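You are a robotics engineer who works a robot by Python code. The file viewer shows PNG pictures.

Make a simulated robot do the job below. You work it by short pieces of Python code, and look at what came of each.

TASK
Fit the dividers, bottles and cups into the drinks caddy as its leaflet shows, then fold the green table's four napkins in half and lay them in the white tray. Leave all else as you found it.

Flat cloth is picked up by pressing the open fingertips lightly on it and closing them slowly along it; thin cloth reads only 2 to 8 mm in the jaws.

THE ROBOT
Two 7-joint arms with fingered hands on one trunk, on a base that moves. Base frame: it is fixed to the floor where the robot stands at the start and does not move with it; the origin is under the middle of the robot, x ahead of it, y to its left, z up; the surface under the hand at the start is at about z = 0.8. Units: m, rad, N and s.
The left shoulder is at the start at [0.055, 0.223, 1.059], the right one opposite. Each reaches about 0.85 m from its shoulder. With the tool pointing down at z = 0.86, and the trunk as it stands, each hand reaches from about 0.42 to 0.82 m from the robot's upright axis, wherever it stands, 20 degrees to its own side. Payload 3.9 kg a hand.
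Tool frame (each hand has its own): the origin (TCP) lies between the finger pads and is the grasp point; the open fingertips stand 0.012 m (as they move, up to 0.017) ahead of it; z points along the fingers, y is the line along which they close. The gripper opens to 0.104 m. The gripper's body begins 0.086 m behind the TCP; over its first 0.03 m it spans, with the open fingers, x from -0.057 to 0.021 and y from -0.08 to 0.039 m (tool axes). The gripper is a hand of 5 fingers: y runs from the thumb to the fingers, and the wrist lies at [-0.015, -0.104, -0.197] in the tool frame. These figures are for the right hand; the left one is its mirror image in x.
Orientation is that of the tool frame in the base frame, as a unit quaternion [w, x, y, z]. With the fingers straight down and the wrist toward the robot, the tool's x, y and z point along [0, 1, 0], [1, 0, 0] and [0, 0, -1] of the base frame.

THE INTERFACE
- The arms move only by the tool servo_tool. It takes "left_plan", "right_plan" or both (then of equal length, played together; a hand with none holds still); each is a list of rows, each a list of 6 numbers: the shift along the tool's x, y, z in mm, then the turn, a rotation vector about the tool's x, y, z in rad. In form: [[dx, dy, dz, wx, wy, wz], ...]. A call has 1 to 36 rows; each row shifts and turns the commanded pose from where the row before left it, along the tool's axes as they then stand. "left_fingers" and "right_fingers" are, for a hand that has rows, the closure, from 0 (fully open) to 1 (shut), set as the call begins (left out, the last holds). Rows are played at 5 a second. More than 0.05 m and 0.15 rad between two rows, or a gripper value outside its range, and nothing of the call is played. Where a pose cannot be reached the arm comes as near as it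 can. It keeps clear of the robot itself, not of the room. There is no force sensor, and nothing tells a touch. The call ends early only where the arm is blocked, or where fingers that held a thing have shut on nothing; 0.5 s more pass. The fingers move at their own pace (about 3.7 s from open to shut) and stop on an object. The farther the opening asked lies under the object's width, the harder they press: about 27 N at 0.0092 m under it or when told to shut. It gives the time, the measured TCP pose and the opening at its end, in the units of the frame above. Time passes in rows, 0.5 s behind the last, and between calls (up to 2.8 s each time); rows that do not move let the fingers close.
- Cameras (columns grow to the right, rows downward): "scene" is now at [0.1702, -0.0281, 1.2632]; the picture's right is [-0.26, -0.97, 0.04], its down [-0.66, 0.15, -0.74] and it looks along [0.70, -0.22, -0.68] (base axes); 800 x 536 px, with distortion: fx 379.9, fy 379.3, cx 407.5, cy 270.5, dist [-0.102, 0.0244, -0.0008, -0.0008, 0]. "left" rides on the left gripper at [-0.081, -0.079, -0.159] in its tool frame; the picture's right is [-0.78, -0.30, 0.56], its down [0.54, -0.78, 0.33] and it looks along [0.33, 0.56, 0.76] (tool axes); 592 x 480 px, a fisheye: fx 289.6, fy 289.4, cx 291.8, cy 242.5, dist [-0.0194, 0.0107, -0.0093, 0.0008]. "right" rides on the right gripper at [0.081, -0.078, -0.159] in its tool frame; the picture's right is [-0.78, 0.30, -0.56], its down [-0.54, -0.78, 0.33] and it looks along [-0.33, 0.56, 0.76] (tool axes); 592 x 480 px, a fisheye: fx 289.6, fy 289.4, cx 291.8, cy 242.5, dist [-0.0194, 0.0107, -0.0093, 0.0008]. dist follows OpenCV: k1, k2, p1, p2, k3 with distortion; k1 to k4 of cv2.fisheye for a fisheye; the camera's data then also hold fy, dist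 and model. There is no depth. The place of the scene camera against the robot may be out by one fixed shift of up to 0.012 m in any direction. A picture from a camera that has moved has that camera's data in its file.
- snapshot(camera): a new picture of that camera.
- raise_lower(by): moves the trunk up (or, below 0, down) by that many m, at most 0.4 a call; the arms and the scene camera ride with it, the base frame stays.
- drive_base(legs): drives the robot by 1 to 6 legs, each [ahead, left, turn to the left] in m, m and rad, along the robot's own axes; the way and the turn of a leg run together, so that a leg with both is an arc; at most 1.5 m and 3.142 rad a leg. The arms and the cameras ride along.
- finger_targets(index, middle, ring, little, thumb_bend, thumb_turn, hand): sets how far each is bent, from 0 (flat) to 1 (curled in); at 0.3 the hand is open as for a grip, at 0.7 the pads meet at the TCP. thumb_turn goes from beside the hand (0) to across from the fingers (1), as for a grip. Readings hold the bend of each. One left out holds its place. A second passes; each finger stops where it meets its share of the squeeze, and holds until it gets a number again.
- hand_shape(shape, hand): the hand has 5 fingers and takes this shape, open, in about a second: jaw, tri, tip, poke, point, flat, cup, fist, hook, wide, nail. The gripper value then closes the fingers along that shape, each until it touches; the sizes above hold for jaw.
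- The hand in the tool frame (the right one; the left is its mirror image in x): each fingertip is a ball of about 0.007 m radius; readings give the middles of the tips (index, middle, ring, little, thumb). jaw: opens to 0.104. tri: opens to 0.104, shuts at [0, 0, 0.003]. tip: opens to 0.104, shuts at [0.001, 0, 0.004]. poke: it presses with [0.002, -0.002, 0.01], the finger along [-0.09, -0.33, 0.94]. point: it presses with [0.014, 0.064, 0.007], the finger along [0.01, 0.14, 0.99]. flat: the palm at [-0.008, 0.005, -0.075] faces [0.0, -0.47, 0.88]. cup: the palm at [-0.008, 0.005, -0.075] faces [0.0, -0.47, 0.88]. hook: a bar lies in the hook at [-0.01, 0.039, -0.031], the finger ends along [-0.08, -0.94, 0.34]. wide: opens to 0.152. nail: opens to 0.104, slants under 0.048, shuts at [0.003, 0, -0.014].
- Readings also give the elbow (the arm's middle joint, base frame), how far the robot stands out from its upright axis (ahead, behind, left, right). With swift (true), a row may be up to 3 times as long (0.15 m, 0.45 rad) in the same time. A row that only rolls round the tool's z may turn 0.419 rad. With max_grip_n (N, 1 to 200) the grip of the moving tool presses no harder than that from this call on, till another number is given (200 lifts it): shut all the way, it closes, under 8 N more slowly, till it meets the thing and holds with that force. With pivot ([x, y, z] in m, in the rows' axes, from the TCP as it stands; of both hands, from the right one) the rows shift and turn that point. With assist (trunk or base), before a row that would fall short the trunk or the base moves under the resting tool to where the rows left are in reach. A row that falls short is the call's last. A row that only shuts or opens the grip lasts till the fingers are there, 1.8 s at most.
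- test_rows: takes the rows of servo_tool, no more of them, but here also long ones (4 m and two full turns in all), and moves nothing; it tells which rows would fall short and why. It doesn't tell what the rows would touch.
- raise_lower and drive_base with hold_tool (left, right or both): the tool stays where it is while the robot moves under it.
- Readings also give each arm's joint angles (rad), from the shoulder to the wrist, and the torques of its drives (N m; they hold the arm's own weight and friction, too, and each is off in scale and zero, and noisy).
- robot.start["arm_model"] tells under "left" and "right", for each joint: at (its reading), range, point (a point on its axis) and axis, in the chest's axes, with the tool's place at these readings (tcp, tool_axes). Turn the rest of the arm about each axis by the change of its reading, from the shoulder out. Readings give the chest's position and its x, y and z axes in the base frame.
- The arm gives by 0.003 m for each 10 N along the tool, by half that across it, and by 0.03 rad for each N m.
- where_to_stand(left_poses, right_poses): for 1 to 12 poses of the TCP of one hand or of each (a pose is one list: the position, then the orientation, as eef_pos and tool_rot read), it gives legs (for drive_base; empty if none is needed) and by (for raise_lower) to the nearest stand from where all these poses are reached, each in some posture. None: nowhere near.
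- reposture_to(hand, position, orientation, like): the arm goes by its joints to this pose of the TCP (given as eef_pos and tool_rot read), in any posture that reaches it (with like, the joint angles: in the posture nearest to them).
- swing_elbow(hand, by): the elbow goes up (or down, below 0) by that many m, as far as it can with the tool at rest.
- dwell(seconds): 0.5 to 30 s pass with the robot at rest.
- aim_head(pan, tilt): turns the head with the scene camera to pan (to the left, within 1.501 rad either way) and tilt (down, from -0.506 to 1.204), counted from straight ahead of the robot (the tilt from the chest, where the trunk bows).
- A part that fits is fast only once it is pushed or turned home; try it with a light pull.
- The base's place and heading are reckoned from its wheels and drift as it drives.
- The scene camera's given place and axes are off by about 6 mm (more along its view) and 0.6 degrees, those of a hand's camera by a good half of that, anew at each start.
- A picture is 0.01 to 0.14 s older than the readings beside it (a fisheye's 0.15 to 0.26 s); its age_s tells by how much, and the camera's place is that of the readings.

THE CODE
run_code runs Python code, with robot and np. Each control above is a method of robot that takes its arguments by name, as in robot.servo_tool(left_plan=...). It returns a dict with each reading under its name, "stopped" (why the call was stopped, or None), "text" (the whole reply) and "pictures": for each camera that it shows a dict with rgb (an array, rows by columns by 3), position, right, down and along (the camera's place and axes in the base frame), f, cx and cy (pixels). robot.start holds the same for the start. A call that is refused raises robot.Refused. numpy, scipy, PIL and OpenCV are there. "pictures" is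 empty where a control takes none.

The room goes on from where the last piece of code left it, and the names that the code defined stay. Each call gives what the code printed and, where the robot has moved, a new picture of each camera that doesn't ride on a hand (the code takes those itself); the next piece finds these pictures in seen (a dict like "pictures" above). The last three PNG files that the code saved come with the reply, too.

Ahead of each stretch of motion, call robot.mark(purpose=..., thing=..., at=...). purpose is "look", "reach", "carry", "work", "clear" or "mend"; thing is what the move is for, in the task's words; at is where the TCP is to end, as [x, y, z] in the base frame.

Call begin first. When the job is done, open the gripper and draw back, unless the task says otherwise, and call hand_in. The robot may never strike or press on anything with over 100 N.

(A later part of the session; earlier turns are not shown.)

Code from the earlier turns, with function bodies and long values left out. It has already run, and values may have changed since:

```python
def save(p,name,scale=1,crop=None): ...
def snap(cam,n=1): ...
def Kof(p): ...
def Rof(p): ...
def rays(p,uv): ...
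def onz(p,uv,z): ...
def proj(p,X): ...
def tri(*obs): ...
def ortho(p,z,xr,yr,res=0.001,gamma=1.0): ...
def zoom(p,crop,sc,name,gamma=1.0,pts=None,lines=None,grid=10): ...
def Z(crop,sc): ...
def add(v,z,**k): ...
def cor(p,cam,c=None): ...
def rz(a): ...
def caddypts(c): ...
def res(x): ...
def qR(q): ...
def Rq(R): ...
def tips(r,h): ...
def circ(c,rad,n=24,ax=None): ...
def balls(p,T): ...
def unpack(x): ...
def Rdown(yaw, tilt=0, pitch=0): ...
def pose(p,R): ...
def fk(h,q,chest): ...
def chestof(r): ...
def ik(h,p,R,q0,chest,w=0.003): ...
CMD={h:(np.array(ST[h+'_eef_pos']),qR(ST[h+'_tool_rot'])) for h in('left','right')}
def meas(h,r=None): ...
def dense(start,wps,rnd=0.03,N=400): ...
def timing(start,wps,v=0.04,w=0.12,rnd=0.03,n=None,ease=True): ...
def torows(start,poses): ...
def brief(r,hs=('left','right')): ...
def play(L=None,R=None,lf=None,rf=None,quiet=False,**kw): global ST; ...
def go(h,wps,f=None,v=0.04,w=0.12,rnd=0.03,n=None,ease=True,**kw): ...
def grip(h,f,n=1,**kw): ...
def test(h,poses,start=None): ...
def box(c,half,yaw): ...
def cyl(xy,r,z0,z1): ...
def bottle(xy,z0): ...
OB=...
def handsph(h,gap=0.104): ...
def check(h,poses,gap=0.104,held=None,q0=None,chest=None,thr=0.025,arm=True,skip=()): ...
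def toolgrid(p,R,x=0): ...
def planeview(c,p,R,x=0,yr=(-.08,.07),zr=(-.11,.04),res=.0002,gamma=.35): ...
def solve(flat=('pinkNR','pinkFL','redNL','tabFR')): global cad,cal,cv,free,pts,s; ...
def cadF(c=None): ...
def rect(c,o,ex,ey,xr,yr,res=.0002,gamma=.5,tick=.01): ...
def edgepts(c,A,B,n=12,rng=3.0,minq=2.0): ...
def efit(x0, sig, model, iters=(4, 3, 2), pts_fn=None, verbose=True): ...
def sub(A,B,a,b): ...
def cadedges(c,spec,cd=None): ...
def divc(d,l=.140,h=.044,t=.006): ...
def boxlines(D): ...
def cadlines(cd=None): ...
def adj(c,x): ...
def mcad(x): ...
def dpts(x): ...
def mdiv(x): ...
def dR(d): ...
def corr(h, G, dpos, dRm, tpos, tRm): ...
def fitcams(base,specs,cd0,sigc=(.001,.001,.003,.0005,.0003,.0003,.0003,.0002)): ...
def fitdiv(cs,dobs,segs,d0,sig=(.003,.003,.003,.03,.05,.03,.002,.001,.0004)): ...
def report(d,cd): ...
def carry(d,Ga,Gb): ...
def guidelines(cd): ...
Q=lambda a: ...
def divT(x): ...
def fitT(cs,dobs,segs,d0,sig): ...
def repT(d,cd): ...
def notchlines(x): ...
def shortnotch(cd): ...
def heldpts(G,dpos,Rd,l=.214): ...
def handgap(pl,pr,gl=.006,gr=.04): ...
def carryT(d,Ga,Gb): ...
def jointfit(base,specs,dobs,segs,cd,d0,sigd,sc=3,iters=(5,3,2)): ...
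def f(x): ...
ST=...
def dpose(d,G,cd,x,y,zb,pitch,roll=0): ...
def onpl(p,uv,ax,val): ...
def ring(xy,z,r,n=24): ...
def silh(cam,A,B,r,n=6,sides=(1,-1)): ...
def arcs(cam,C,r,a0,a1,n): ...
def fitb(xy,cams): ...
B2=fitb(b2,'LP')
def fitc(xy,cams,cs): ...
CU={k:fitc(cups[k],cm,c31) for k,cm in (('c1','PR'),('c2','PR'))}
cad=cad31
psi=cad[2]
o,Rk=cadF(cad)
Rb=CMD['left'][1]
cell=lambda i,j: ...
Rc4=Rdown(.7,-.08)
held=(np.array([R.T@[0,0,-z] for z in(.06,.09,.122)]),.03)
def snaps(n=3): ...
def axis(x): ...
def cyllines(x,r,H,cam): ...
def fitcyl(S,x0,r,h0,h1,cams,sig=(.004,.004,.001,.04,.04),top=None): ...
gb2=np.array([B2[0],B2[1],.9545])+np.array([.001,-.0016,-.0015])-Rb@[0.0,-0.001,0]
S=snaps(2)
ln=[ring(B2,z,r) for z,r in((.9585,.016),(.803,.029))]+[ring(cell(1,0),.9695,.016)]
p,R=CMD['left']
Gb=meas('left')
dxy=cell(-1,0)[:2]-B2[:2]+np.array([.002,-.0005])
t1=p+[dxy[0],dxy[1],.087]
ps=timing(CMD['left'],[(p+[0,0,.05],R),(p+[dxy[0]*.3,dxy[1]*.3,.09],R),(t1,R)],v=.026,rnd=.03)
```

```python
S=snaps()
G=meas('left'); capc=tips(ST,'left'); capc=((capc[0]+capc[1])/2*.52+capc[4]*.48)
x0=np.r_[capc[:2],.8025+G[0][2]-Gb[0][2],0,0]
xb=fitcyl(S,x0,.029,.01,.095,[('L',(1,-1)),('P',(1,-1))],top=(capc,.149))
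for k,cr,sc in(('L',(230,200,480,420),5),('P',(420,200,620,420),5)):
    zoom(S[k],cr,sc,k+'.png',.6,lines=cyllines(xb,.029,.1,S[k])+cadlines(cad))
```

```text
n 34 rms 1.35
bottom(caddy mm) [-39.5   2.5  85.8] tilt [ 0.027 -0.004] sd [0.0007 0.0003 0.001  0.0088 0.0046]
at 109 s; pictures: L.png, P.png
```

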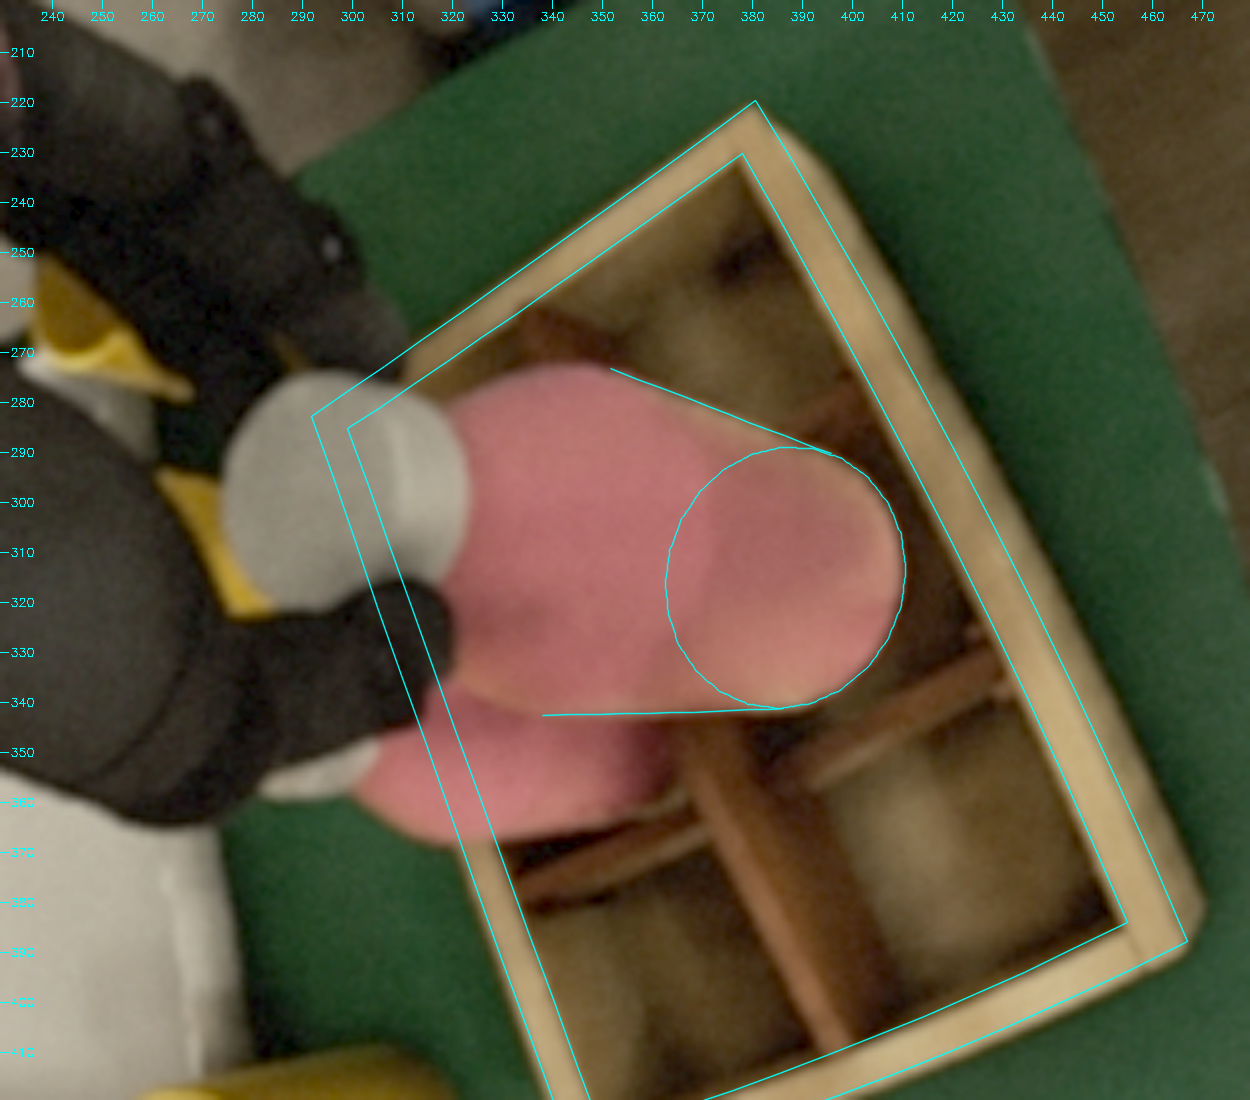

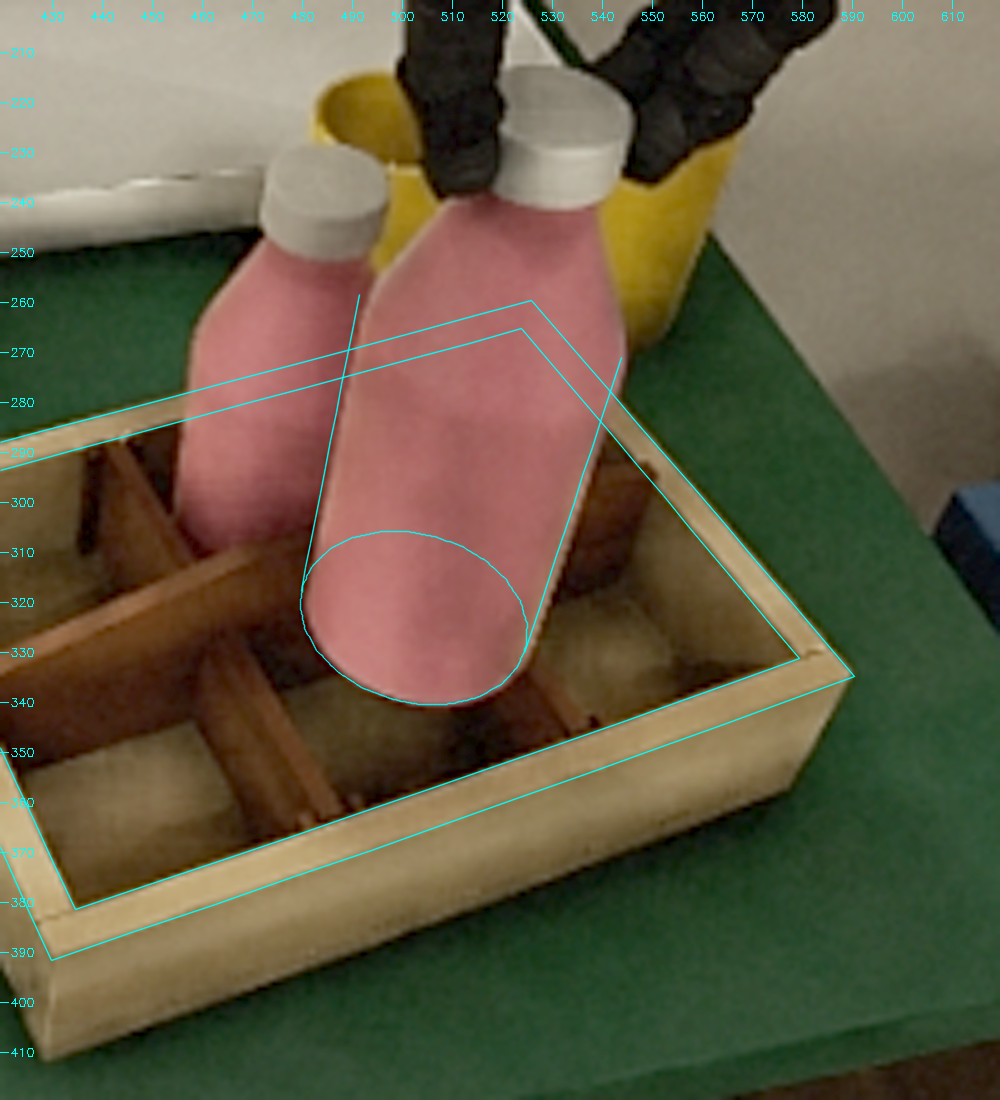

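```python
p,R=CMD['left']; dl=Rk@[.0018,-.0018,0]
t2=p+dl+[0,0,-.076]
ps=[(p+dl*.7+[0,0,-.002],R),(p+dl+[0,0,-.007],R)]+[(p+dl+[0,0,-z],R) for z in(.017,.029,.042,.056,.066,.073,.076)]
robot.mark(purpose='carry',thing='second bottle',at=[float(x) for x in t2])
play(L=ps); print(ST['left_fingertips'])
OB['b2']=bottle(cell(-1,0)[:2],.8135)
Rcl=Rdown(psi-np.pi/4,.05); Rcr=Rdown(psi+np.pi/4,-.05)
zc=.8135+.091-.008
for i in(1,-1):
    a=(np.r_[cell(i,1)[:2],zc],Rcl); b=(np.r_[cell(-i,-1)[:2],zc],Rcr)
    print(handgap(a,b,.066,.066))
    check('left',[a],gap=.066,arm=False); check('right',[b],gap=.066,arm=False)
```

```text
left pos [ 0.4677 -0.1464  0.9676] err mm [-1.6  1.1  3.6] rot err [ 0.003 -0.001 -0.   ] gap 0.0212 elbow [0.361, 0.248, 1.175] 
   q [2.091, 0.138, -1.677, 1.571, 1.723, -0.895, 0.182] tq [15.7, 1.11, 4.51, -2.22, -0.33, 0.44, -0.21]
[[-0.0085, 0.0156, 0.0034], [0.0084, 0.0173, 0.0035], [0.0251, -0.0046, -0.066], [0.0366, -0.0052, -0.0708], [-0.0002, -0.0236, 0.0037]]
(np.float64(0.0812), 'fing', 'fing')
left 1 rows; close: {('b1', 'palm'): (0.024, 0), ('b1', 'fing'): (0.0062, 0), ('arch', 'thumb'): (0.023, 0)} 
right 1 rows; close: {('b1', 'fing'): (0.0183, 0), ('b2', 'palm'): (0.024, 0), ('b2', 'fing'): (0.0062, 0), ('arch', 'fing'): (0.0034, 0)} 
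(np.float64(0.0812), 'fing', 'fing')
left 1 rows; close: {('b1', 'fing'): (0.0183, 0), ('b2', 'palm'): (0.024, 0), ('b2', 'fing'): (0.0062, 0), ('arch', 'fing'): (0.0034, 0)} 
right 1 rows; close: {('c3', 'fing'): (0.0205, 0), ('b1', 'palm'): (0.024, 0), ('b1', 'fing'): (0.0062, 0), ('arch', 'thumb'): (0.023, 0)}
at 112 s; pictures: scene
```

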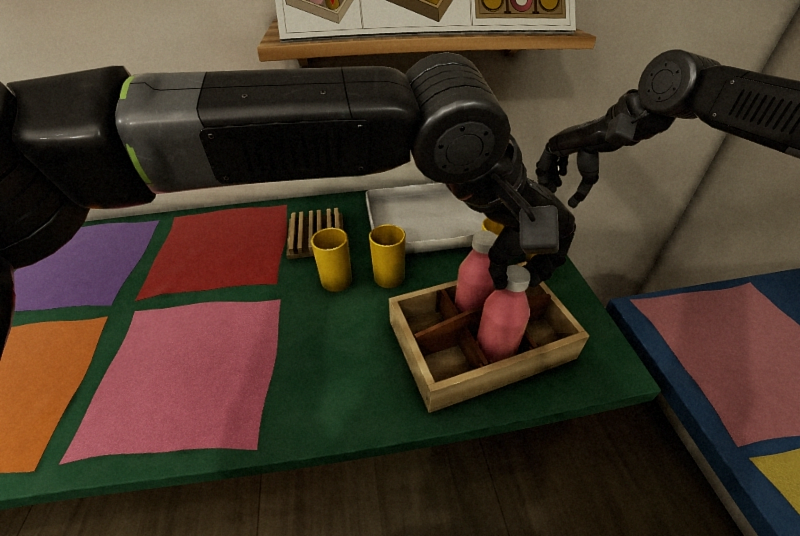

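```python
for an in (32,38):
  Rcl=Rdown(psi-np.radians(an),.05); Rcr=Rdown(psi+np.radians(an),-.05)
  for i in(-1,1):
    OB.pop('pc',None)
    if i==1: OB['pc']=cyl(cell(-1,1),.029,.81,.905)
    a=(np.r_[cell(i,1)[:2],zc],Rcl); b=(np.r_[cell(i,-1)[:2],zc],Rcr)
    print(an,i,handgap(a,b,.066,.066))
    check('left',[a],gap=.066,arm=False)
OB.pop('pc',None)
Rcl=Rdown(psi-np.radians(36),.05); Rcr=Rdown(psi+np.radians(36),-.05)
p,R=CMD['left']
gl=np.array([.6435,.0045,.8865])+[.0014,-.0012,-.002]
gr=np.array([CU['c4'][0],CU['c4'][1],.8865])+[.0014,-.0003,-.0018]-Rc4@[-.0015,0,0]
pl=timing(CMD['left'],[(p+[0,0,.05],R),(np.array([.56,-.05,1.01]),Rdown(-.75,.07)),(gl+[0,0,.055],Rcl),(gl,Rcl)],v=.03,rnd=.04)
check('left',pl,gap=.078); print(test('left',pl)[:100])
pr=timing(CMD['right'],[(gr,Rc4)],n=6); check('right',pr,gap=.08)
```

```text
32 -1 (np.float64(0.0261), 'cam', 'cam')
left 1 rows; close: {('b1', 'fing'): (0.0175, 0), ('b2', 'fing'): (0.0167, 0), ('arch', 'fing'): (0.0031, 0)} 
32 1 (np.float64(0.0261), 'cam', 'cam')
left 1 rows; close: {('b1', 'fing'): (0.0167, 0), ('arch', 'thumb'): (0.0161, 0), ('pc', 'thumb'): (0.0068, 0)} 
38 -1 (np.float64(0.0524), 'cam', 'cam')
left 1 rows; close: {('b1', 'fing'): (0.0173, 0), ('b2', 'fing'): (0.0118, 0), ('arch', 'fing'): (0.0034, 0)} 
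38 1 (np.float64(0.0524), 'cam', 'cam')
left 1 rows; close: {('b1', 'fing'): (0.0118, 0), ('arch', 'thumb'): (0.0192, 0), ('pc', 'thumb'): (0.0107, 0)} 
left 14 rows; close: {('b2', 'thumb'): (0.0157, 0), ('c2', 'fing'): (0.0115, 13), ('c2', 'thumb'): (0.0084, 13)} ik err 0.0000 q [ 2.02  0.22 -1.98  1.3   1.41 -0.89  0.88] elbow [0.367  0.2761 1.1475]
every row is in reach
left fingertips at the last pose, as now bent (base frame): [[0.656, -0.009, 0
right 6 rows; close: {('c4', 'fing'): (0.0122, 3), ('c4', 'thumb'): (0.0093, 5)} ik err 0.0000 q [-1.09  2.43  1.02  1.15  2.16 -0.76 -0.5 ] elbow [ 0.3046 -0.4238  1.1334]
at 112 s; pictures: scene
```

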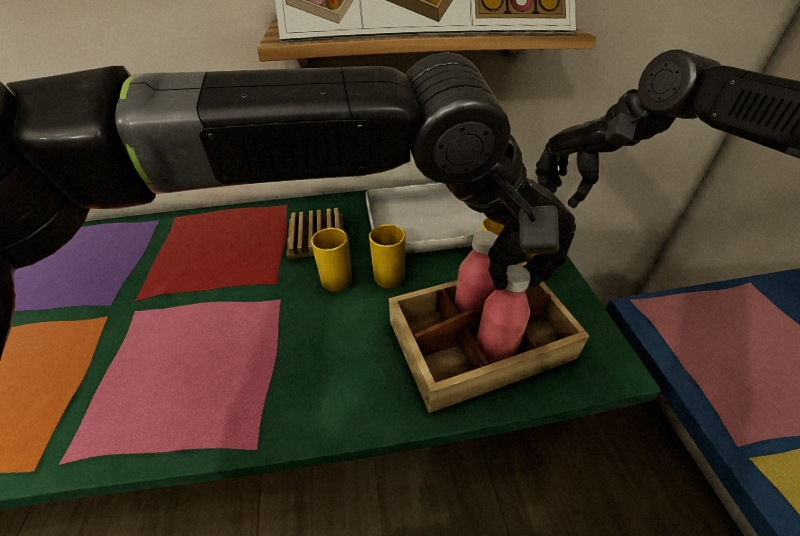

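```python
Rcl=Rdown(psi-np.radians(38),.05); Rcr=Rdown(psi+np.radians(38),-.05)
p,R=CMD['left']
pl=timing(CMD['left'],[(p+[0,0,.05],R),(np.array([.56,-.05,1.01]),Rdown(-.75,.07)),(gl+[0,0,.055],Rcl),(gl,Rcl)],v=.03,rnd=.04)
pr=timing(CMD['right'],[(gr,Rc4)],n=len(pl))
print(min(handgap(a,b,.078,.09)[0] for a,b in zip(pl,pr)))
robot.mark(purpose='clear',thing='second bottle',at=[float(x) for x in p+[0,0,.05]])
grip('left',.52,max_grip_n=14)
robot.mark(purpose='reach',thing='cups',at=[float(x) for x in gl])
ST=robot.hand_shape(shape='tri',hand='right')
play(L=pl,R=pr,lf=.25,rf=.25,max_grip_n=10)
print(ST['left_fingertips'],ST['right_fingertips'])
```

```text
0.0562
left pos [ 0.4679 -0.1464  0.9654] err mm [-1.4  1.1  1.4] rot err [ 0.003  0.001 -0.   ] gap 0.0498 elbow [0.361, 0.248, 1.174] 
   q [2.089, 0.138, -1.679, 1.573, 1.719, -0.894, 0.183] tq [16.93, 2.29, 4.9, -1.63, -0.38, 0.66, -0.14]
left pos [0.6433 0.0042 0.8858] err mm [-1.6  0.9  1.3] rot err [ 0.001  0.002 -0.006] gap 0.0793 elbow [0.364, 0.282, 1.151] 
   q [2.053, 0.237, -1.997, 1.332, 1.449, -0.864, 0.843] tq [18.95, 0.45, 4.54, -2.47, -0.63, 0.38, -0.13]
right pos [ 0.6714 -0.2742  0.8859] err mm [-0.8  0.5  1.3] rot err [-0.005  0.003 -0.006] gap 0.0787 elbow [0.302, -0.425, 1.136] 
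   q [-1.059, 2.426, 1.011, 1.182, 2.14, -0.759, -0.466] tq [18.43, 2.89, 6.01, -2.25, 0.02, 0.78, 0.09]
[[-0.0093, 0.0465, 0.0037], [0.0094, 0.0465, 0.0042], [0.0252, -0.0068, -0.0555], [0.0367, -0.0085, -0.0624], [0.0006, -0.047, 0.0023]] [[0.0077, 0.046, 0.0035], [-0.0089, 0.0463, 0.0044], [-0.0252, -0.0067, -0.0548], [-0.0365, -0.0078, -0.062], [0.0, -0.0465, 0.0031]]
at 118 s; pictures: scene
```

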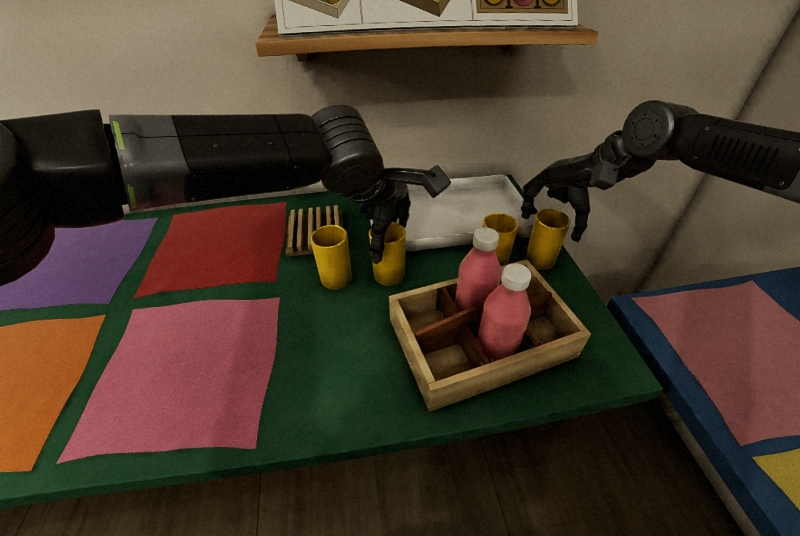

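```python
S=snaps(2)
ln=[ring(CU[k],.894,.0285) for k in CU]
zoom(S['L'],(200,180,440,400),4,'L.png',.6,lines=ln,pts=tips(ST,'left'))
zoom(S['R'],(160,180,400,400),4,'R.png',.6,lines=ln,pts=tips(ST,'right'))
zoom(S['P'],(280,150,620,420),4,'P.png',.6,lines=ln,pts=np.r_[tips(ST,'left'),tips(ST,'right')])
```

```text
at 118 s; pictures: L.png, R.png, P.png
```

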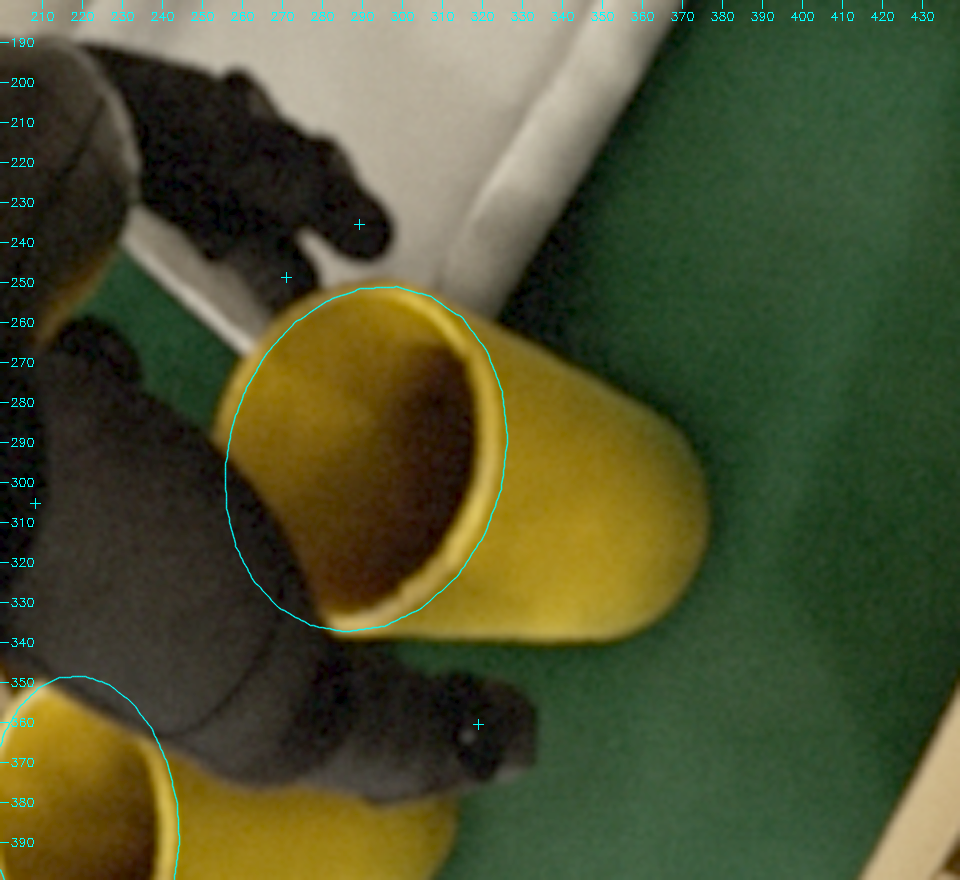

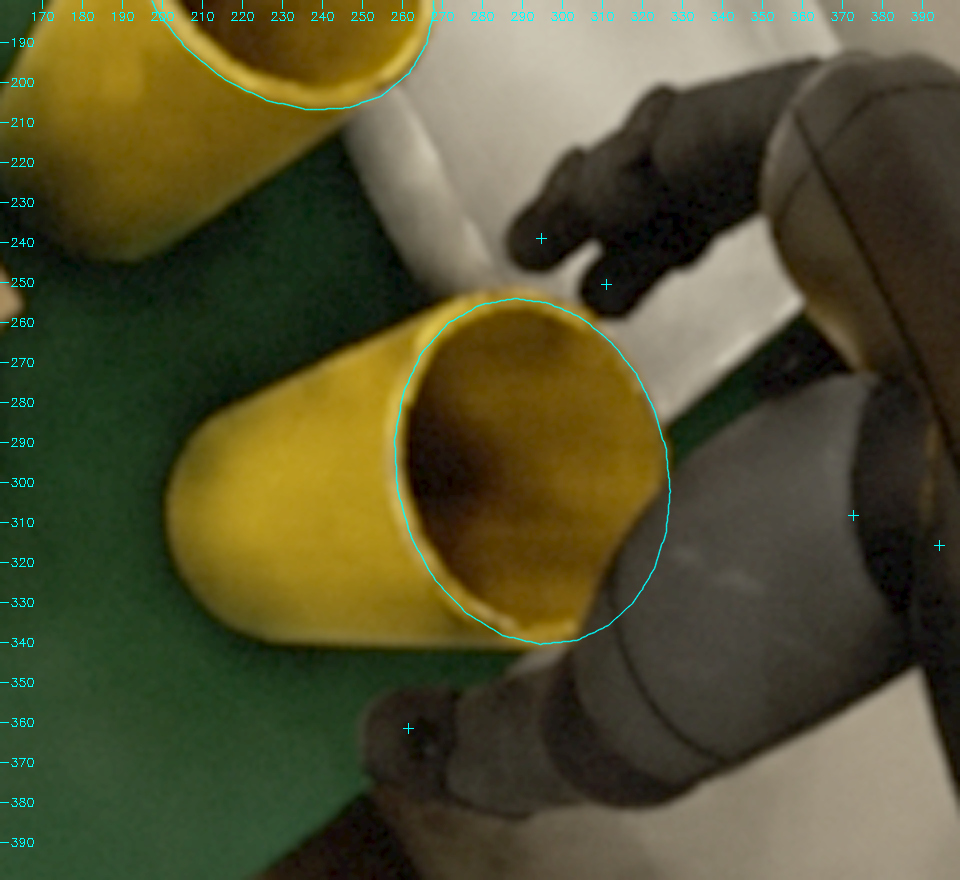

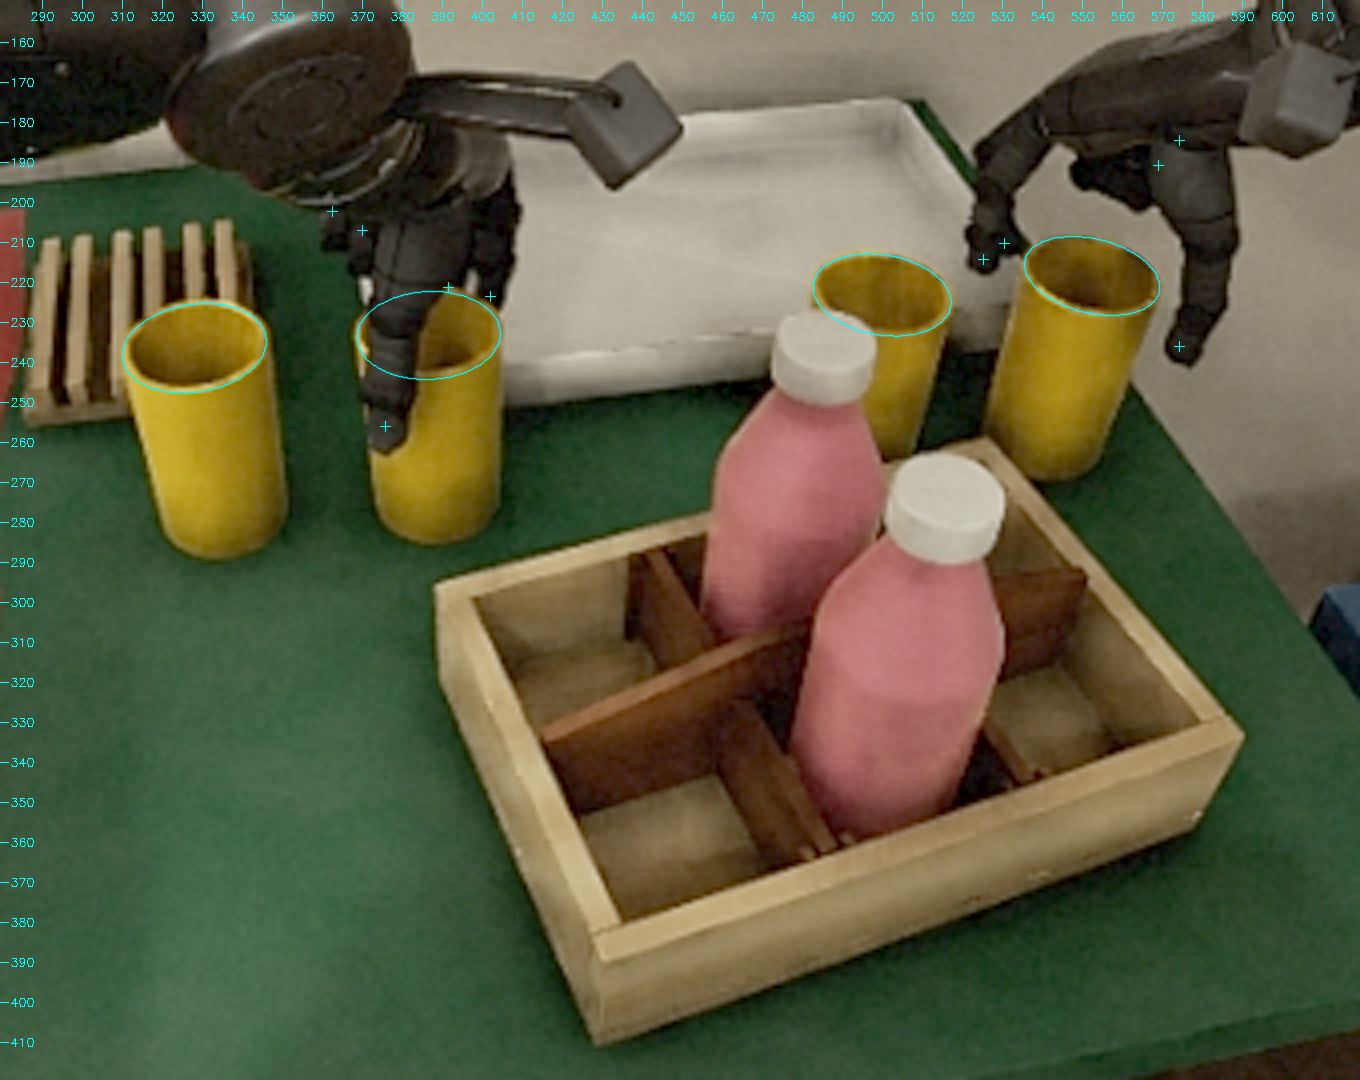

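```python
play(L=[CMD['left']],R=[CMD['right']],lf=1.0,rf=1.0,max_grip_n=9)
print(ST['left_fingertips'],ST['right_fingertips'])
def cupc(h):
    T=tips(ST,h); return (T[0]+T[1])/2*.508+T[4]*.492
def carrycup(h,i,j,Rt_,via):
    p,R=CMD[h]; G=meas(h); c=cupc(h); loc=R.T@(c-p)
    ct=np.r_[cell(i,j)[:2],c[2]+.08]; pt=ct-Rt_@loc
    v=o+Rk@[via[0],via[1],0]; v[2]=pt[2]+.002
    return [(p+[0,0,.06],R),(v,Rt_),(pt,Rt_)],G
Rcr2=Rdown(psi+np.radians(38),-.08)
wl,GL=carrycup('left',-1,1,Rcl,(.02,.115)); wr,GR=carrycup('right',-1,-1,Rcr2,(.0,-.125))
n=max(len(timing(CMD['left'],wl,v=.028)),len(timing(CMD['right'],wr,v=.028)))
pl=timing(CMD['left'],wl,v=.028,n=n);pr=timing(CMD['right'],wr,v=.028,n=n)
hc=(np.array([[0,0,z] for z in(.02,.04,.058)]),.03)
check('left',pl,gap=.055,held=hc,skip=('c2','table'));check('right',pr,gap=.055,held=hc,skip=('c4','table'))
print(min(handgap(a,b,.055,.055)[0] for a,b in zip(pl,pr)))
print(robot.test_rows(left_plan=torows(CMD['left'],pl),right_plan=torows(CMD['right'],pr))['text'][:200])
```

```text
left pos [0.6433 0.0041 0.8856] err mm [-1.6  0.8  1.1] rot err [ 0.001  0.002 -0.006] gap 0.0491 elbow [0.364, 0.282, 1.151] 
   q [2.053, 0.237, -1.997, 1.332, 1.447, -0.864, 0.843] tq [19.77, 0.63, 4.42, -2.14, -0.64, 0.41, -0.14]
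right pos [ 0.6717 -0.2743  0.8862] err mm [-0.5  0.4  1.6] rot err [-0.005  0.003 -0.006] gap 0.0489 elbow [0.302, -0.425, 1.136] 
   q [-1.059, 2.426, 1.011, 1.182, 2.142, -0.759, -0.466] tq [18.05, 3.0, 6.67, -2.47, 0.13, 0.77, 0.07]
[[-0.0093, 0.0302, 0.0044], [0.0088, 0.0297, 0.0035], [0.0255, -0.004, -0.0656], [0.0368, -0.0057, -0.071], [-0.0001, -0.0361, 0.0028]] [[0.0092, 0.0313, 0.0045], [-0.0091, 0.0296, 0.0033], [-0.0247, -0.0067, -0.0637], [-0.0358, -0.0073, -0.068], [0.0002, -0.0353, 0.0031]]
left 12 rows; close: {('caddy', 'held'): (0.0117, 5), ('arch', 'held'): (0.0004, 9), ('b2', 'held'): (0.012, 11)} ik err 0.0000 q [ 2.37  0.16 -1.86  1.89  1.46 -1.12  1.42] elbow [0.3224 0.257  1.2473]
right 12 rows; close: {('caddy', 'held'): (0.0178, 11), ('arch', 'held'): (0.0057, 10), ('b2', 'held'): (0.0149, 11)} ik err 0.0000 q [-0.67  2.11  0.99  1.93  1.99 -0.87 -0.24] elbow [ 0.1986 -0.4969  1.1706]
0.0449
every row is in reach
left fingertips at the last pose, as now bent (base frame): [[0.469, -0.092, 0.962], [0.475, -0.075, 0.962], [0.448, -0.051, 1.033], [0.451, -0.04, 1.039], [0.411, -0.06, 0.963]]
at 121 s; pictures: scene
```

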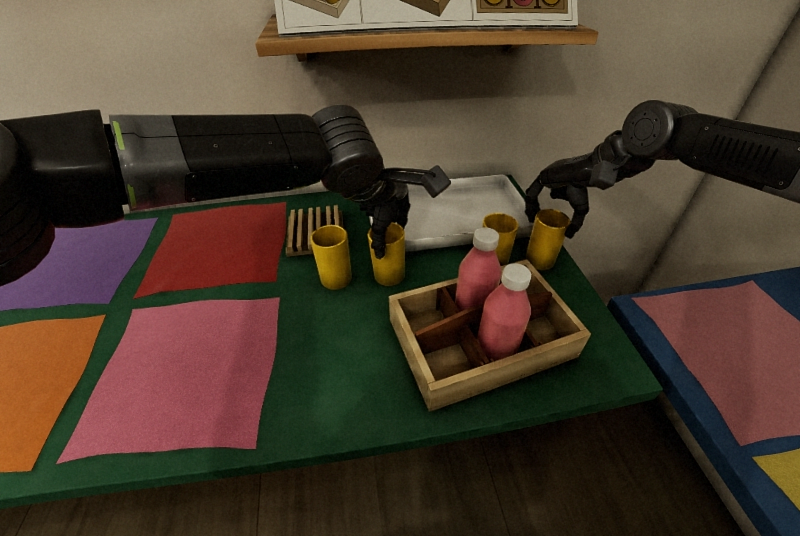

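```python
wl,GL=carrycup('left',-1,1,Rcl,(.0,.135)); wr,GR=carrycup('right',-1,-1,Rcr2,(-.005,-.135))
n=13
pl=timing(CMD['left'],wl,v=.028,n=n);pr=timing(CMD['right'],wr,v=.028,n=n)
check('left',pl,gap=.055,held=hc,skip=('c2','table'));check('right',pr,gap=.055,held=hc,skip=('c4','table'))
robot.mark(purpose='carry',thing='cups',at=[float(x) for x in pl[-1][0]])
play(L=pl,R=pr)
```

```text
left 13 rows; close: {('caddy', 'held'): (0.0112, 5), ('arch', 'held'): (0.0052, 11), ('b2', 'held'): (0.012, 12)} ik err 0.0000 q [ 2.37  0.16 -1.86  1.89  1.46 -1.12  1.42] elbow [0.3226 0.2571 1.247 ]
right 13 rows; close: {('caddy', 'held'): (0.0178, 12), ('arch', 'held'): (0.0066, 11), ('b2', 'held'): (0.0149, 12)} ik err 0.0000 q [-0.67  2.1   0.99  1.93  1.99 -0.87 -0.24] elbow [ 0.1987 -0.497   1.1701]
left pos [ 0.4433 -0.0727  0.9665] err mm [-2.5  1.6  2. ] rot err [ 0.001  0.002 -0.006] gap 0.0491 elbow [0.319, 0.261, 1.25] 
   q [2.375, 0.175, -1.861, 1.899, 1.466, -1.117, 1.419] tq [14.17, 2.86, 3.65, -3.46, -1.0, 0.08, -0.13]
right pos [ 0.4864 -0.211   0.9671] err mm [-0.9  1.5  2.5] rot err [-0.004  0.002  0.002] gap 0.0493 elbow [0.197, -0.494, 1.177] 
   q [-0.653, 2.119, 0.97, 1.932, 2.0, -0.871, -0.234] tq [11.69, 5.47, 7.18, -2.98, 0.1, 0.73, 0.01]
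at 124 s; pictures: scene
```

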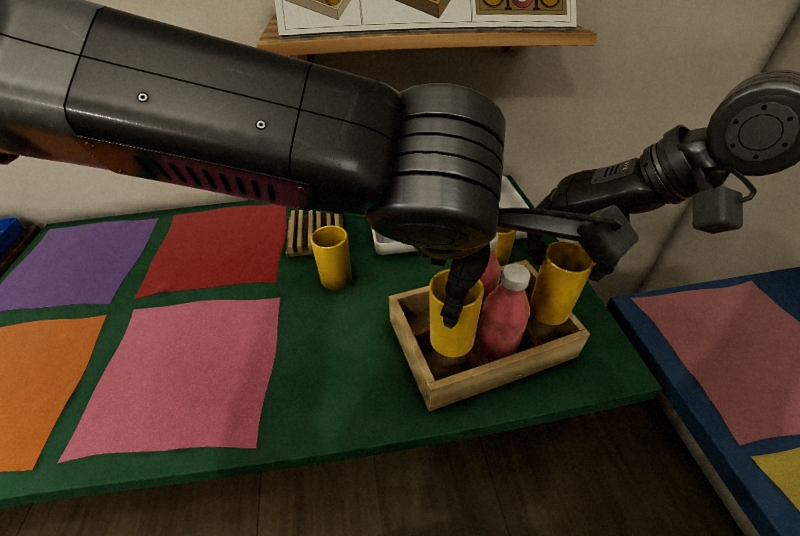

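```python
S=snaps(); XC={}
for h,k,G0 in(('left','L',GL),('right','R',GR)):
    G=meas(h); c=cupc(h); x0=np.r_[c[:2],.8025+G[0][2]-G0[0][2],0,0]
    XC[h]=fitcyl(S,x0,.0285,.008,.085,[(k,(1,-1)),('P',(1,-1))],top=(c,.08))
def allc(cam): return sum([cyllines(XC[h],.0285,.091,cam) for h in XC],[])+cadlines(cad)
for k,cr,sc in(('L',(230,200,480,420),4),('R',(110,200,360,420),4),('P',(400,220,640,420),5)):
    zoom(S[k],cr,sc,k+'.png',.6,lines=allc(S[k]))
```

```text
n 29 rms 1.12
bottom(caddy mm) [-35.6  72.3  80.8] tilt [-0.048  0.025] sd [0.0004 0.0003 0.001  0.0092 0.0044]
n 28 rms 1.06
bottom(caddy mm) [-36.6 -72.2  80.8] tilt [-0.032 -0.004] sd [0.0005 0.0002 0.001  0.0083 0.0039]
at 124 s; pictures: L.png, R.png, P.png
```

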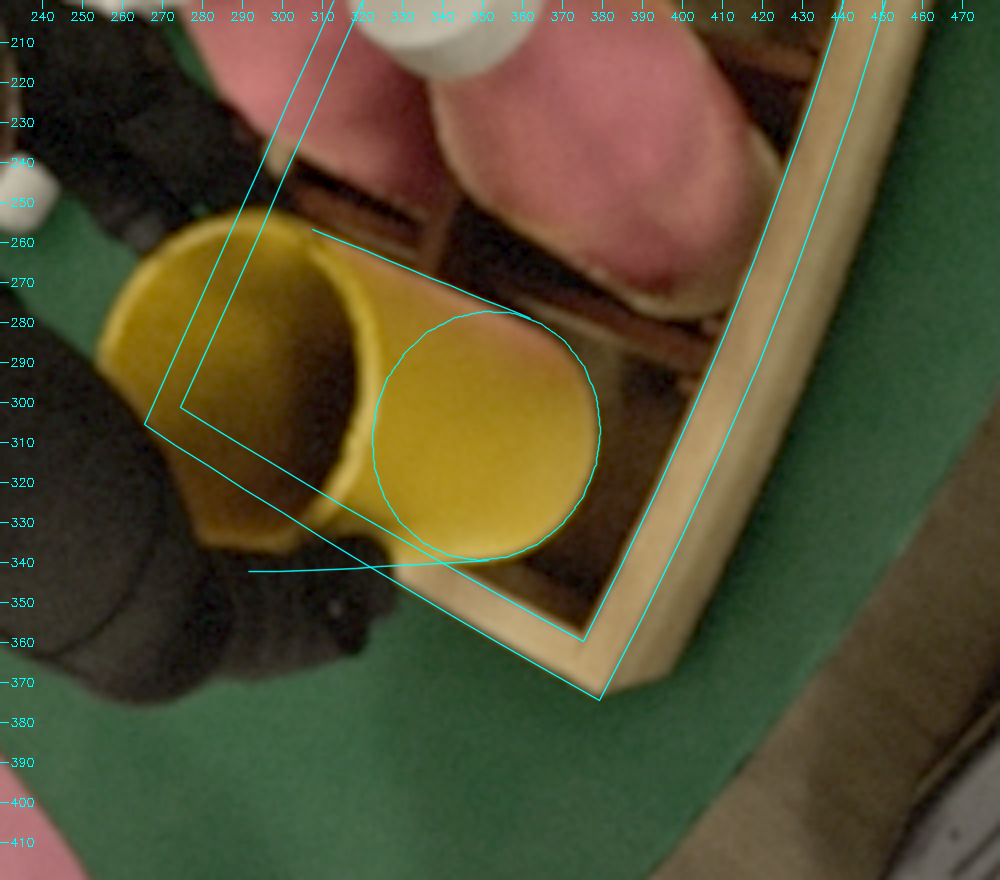

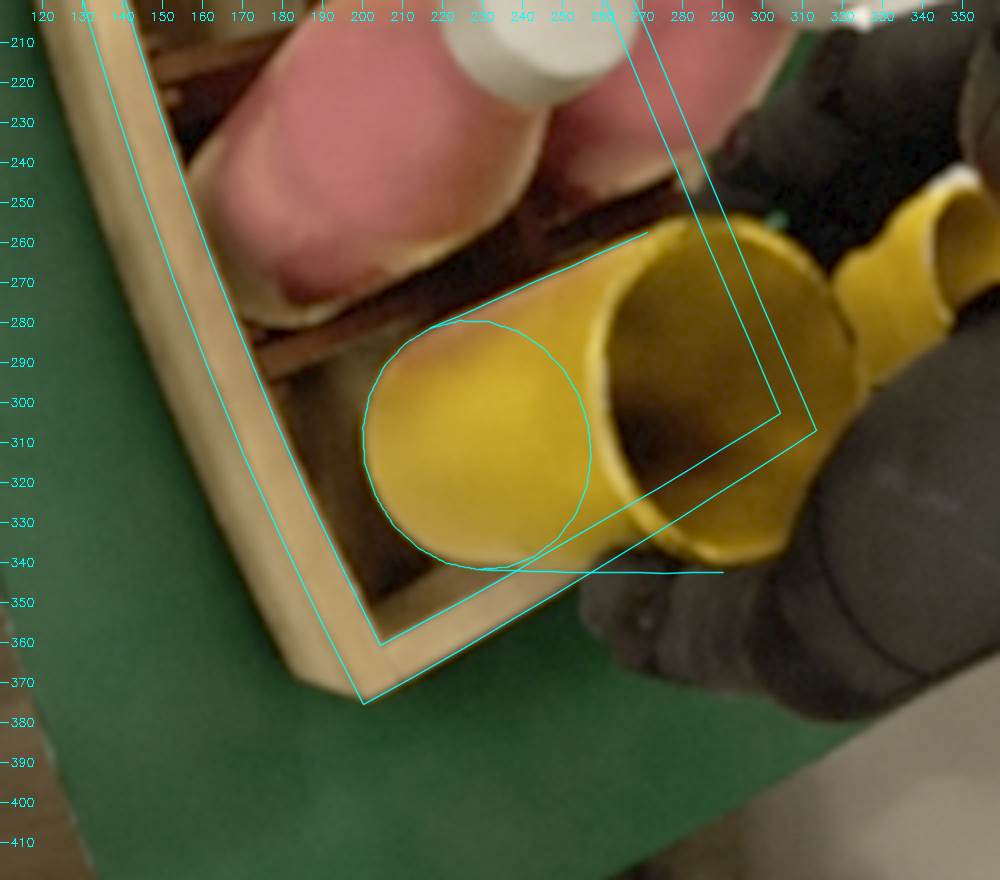

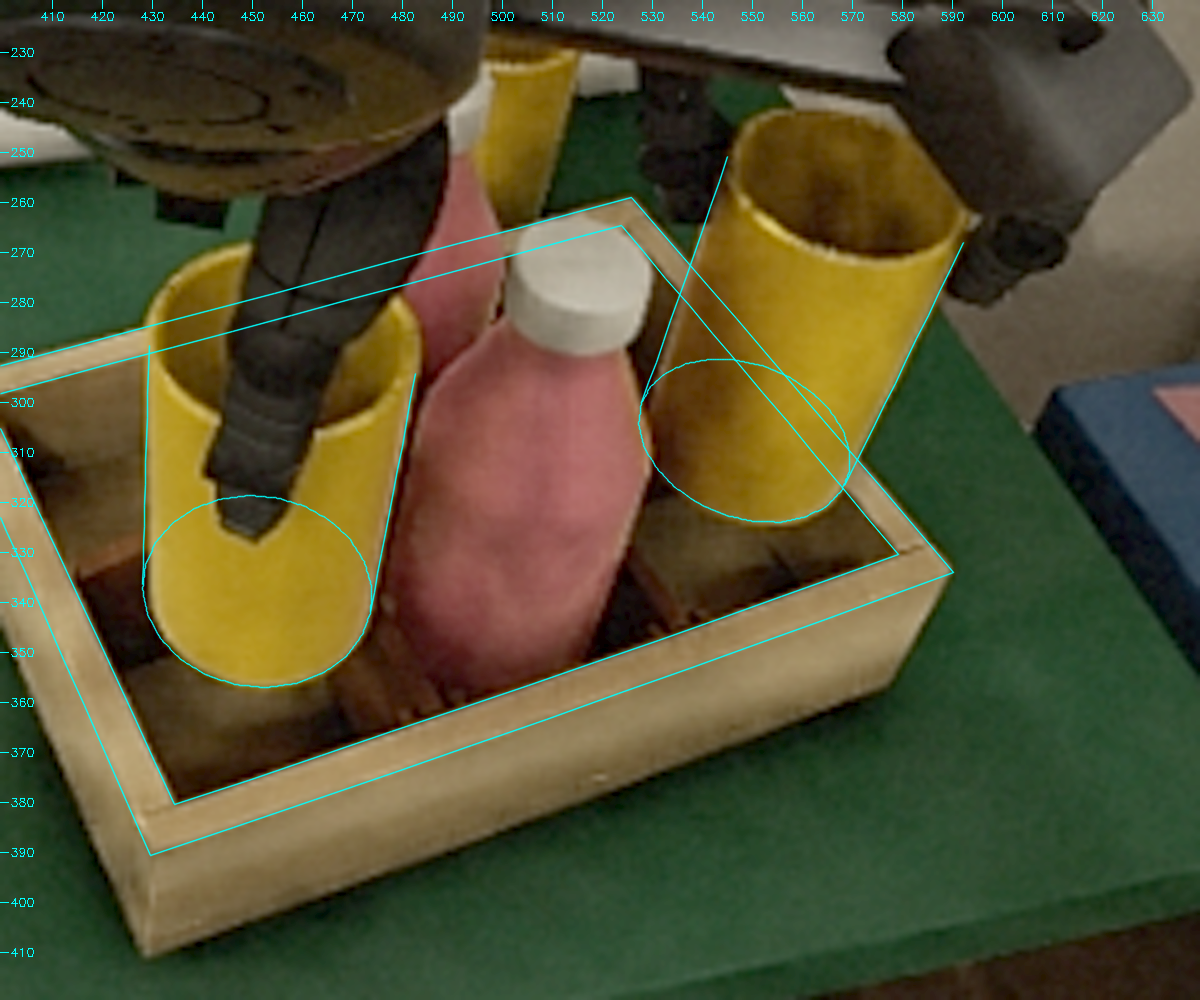

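```python
def lower(h,dc,dz):
    p,R=CMD[h]; dl=Rk@[dc[0],dc[1],0]
    return [(p+dl*min(1,(i+1)*.6)+[0,0,-dz*f],R) for i,f in enumerate((.05,.16,.32,.5,.68,.84,.95,1))]
pl=lower('left',(-.0012,.0016),.0702);pr=lower('right',(-.0005,-.0018),.0702)
robot.mark(purpose='carry',thing='cups',at=[float(x) for x in pl[-1][0]])
play(L=pl,R=pr); print(ST['left_fingertips'],ST['right_fingertips'])
```

```text
left pos [ 0.4422 -0.0719  0.8973] err mm [-1.9  1.2  3. ] rot err [-0.001  0.001 -0.006] gap 0.0493 elbow [0.339, 0.249, 1.22] 
   q [2.262, 0.134, -1.96, 1.958, 1.262, -1.065, 1.583] tq [13.83, 1.68, 3.12, -1.99, -0.6, -0.23, -0.19]
right pos [ 0.4867 -0.213   0.8977] err mm [-0.7  1.4  3.3] rot err [-0.002  0.001  0.002] gap 0.0493 elbow [0.206, -0.498, 1.156] 
   q [-0.782, 2.101, 0.904, 1.981, 1.857, -0.714, -0.208] tq [11.19, 5.19, 6.19, -1.4, -0.18, 0.72, 0.06]
[[-0.0093, 0.0302, 0.0044], [0.0088, 0.0297, 0.0035], [0.0255, -0.004, -0.0656], [0.0368, -0.0057, -0.071], [0.0003, -0.0353, 0.0032]] [[0.0092, 0.0313, 0.0045], [-0.0091, 0.0296, 0.0033], [-0.0249, -0.0043, -0.0655], [-0.0374, -0.0051, -0.071], [0.0024, -0.0349, 0.0029]]
at 126 s; pictures: scene
```

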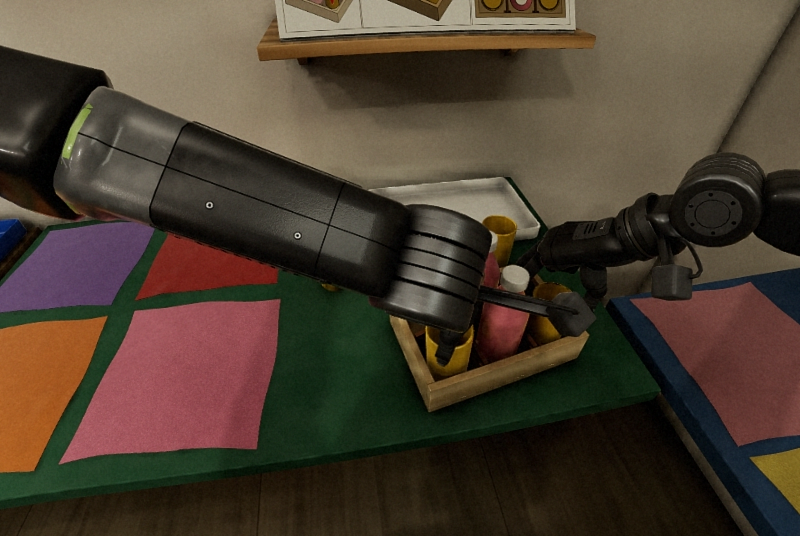

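```python
OB['c2']=cyl(cell(-1,1),.029,.81,.905);OB['c4']=cyl(cell(-1,-1),.029,.81,.905)
pL,RL=CMD['left'];pR,RR=CMD['right']
gl=np.array([.6402,.0975,.8865])+[.0014,-.001,-.0013]+Rcl@[0,.0015,0]
gr=np.array([CU['c3'][0],CU['c3'][1],.8865])+[.001,-.0004,-.0015]+Rc4@[0,.0015,0]
wl=[(pL+[0,0,.045],RL),(gl+[-.02,-.01,.05],Rcl),(gl+[0,0,.03],Rcl),(gl,Rcl)]
wr=[(pR+[0,0,.045],RR),(o+Rk@[.04,-.092,.143],Rdown(.9,-.08)),(gr+[0,0,.05],Rc4),(gr,Rc4)]
n=14
pl=timing(CMD['left'],wl,v=.03,n=n,rnd=.025);pr=timing(CMD['right'],wr,v=.03,n=n,rnd=.025)
check('left',pl,gap=.076);check('right',pr,gap=.076)
print(min(handgap(a,b,.076,.076)[0] for a,b in zip(pl,pr)))
print(robot.test_rows(left_plan=torows(CMD['left'],pl),right_plan=torows(CMD['right'],pr))['text'][:100])
```

```text
left 14 rows; close: {('c2', 'fing'): (0.0117, 0), ('c2', 'thumb'): (0.0066, 0), ('b1', 'fing'): (0.0145, 0), ('b2', 'fing'): (0.0136, 0), ('arch', 'fing'): (0.0114, 0), ('c1', 'fing'): (0.0116, 12), ('c1', 'thumb'): (0.0064, 13)} ik err 0.0000 q [ 2.06  0.46 -2.03  1.44  1.45 -0.81  0.73] elbow [0.3426 0.3506 1.1514]
right 14 rows; close: {('c4', 'fing'): (0.0097, 0), ('c4', 'thumb'): (0.0085, 0), ('b1', 'fing'): (0.0157, 0), ('b2', 'fing'): (0.0134, 0), ('arch', 'fing'): (0.009, 0), ('c3', 'fing'): (0.0116, 12), ('c3', 'thumb'): (0.0064, 13), ('caddy', 'thumb'): (0.0237, 13)} ik err 0.0000 q [-1.09  2.55  1.06  1.28  1.95 -0.71 -0.16] elbow [ 0.3236 -0.3935  1.1405]
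0.0484
every row is in reach
left fingertips at the last pose, as now bent (base frame): [[0.666, 0.078, 0.
at 126 s; pictures: scene
```

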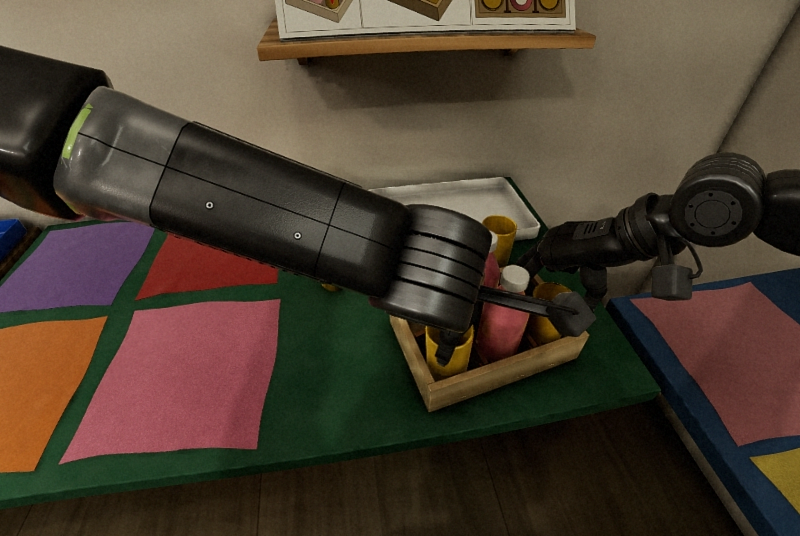

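```python
robot.mark(purpose='clear',thing='cups',at=[float(x) for x in pL+[0,0,.045]])
play(L=[CMD['left']],R=[CMD['right']],lf=.37,rf=.37,max_grip_n=9,quiet=True)
robot.mark(purpose='reach',thing='cups',at=[float(x) for x in gl])
play(L=pl,R=pr,lf=.26,rf=.26)
```

```text
left pos [0.6414 0.0975 0.8866] err mm [-1.6  1.5  1.4] rot err [ 0.001  0.002 -0.006] gap 0.0763 elbow [0.34, 0.354, 1.156] 
   q [2.08, 0.464, -2.042, 1.461, 1.461, -0.806, 0.73] tq [19.29, -0.05, 5.01, -2.28, -0.6, 0.34, -0.16]
right pos [ 0.6632 -0.1802  0.887 ] err mm [-0.6  1.4  2. ] rot err [-0.004  0.002  0.001] gap 0.0775 elbow [0.321, -0.389, 1.154] 
   q [-1.038, 2.559, 0.988, 1.295, 2.004, -0.674, -0.169] tq [18.85, 1.45, 6.53, -2.61, -0.03, 0.72, 0.03]
at 131 s; pictures: scene
```

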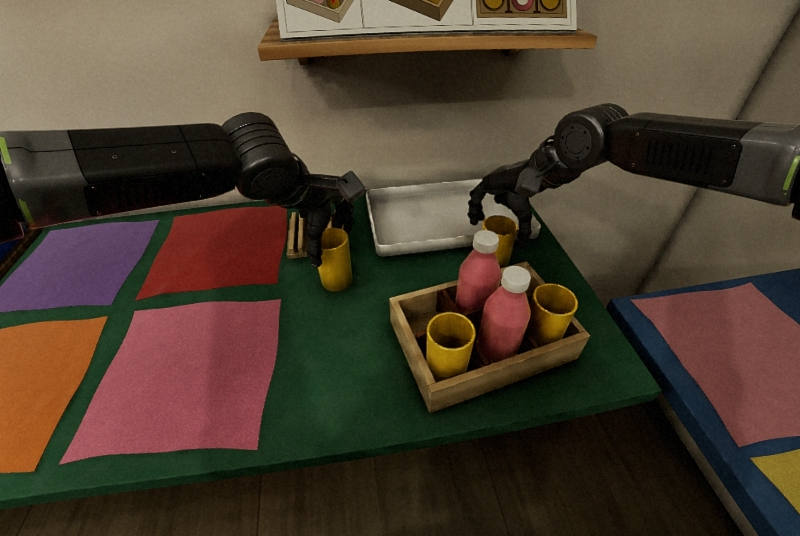

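```python
S=snaps(2)
ln=[ring(CU[k],.894,.0285) for k in ('c1','c3')]
zoom(S['L'],(200,180,440,400),3,'L.png',.6,lines=ln,pts=tips(ST,'left'))
zoom(S['R'],(160,180,400,400),3,'R.png',.6,lines=ln,pts=tips(ST,'right'))
zoom(S['P'],(280,150,620,420),4,'P.png',.6,lines=ln+cadlines(cad),pts=np.r_[tips(ST,'left'),tips(ST,'right')])
```

```text
at 131 s; pictures: L.png, R.png, P.png
```

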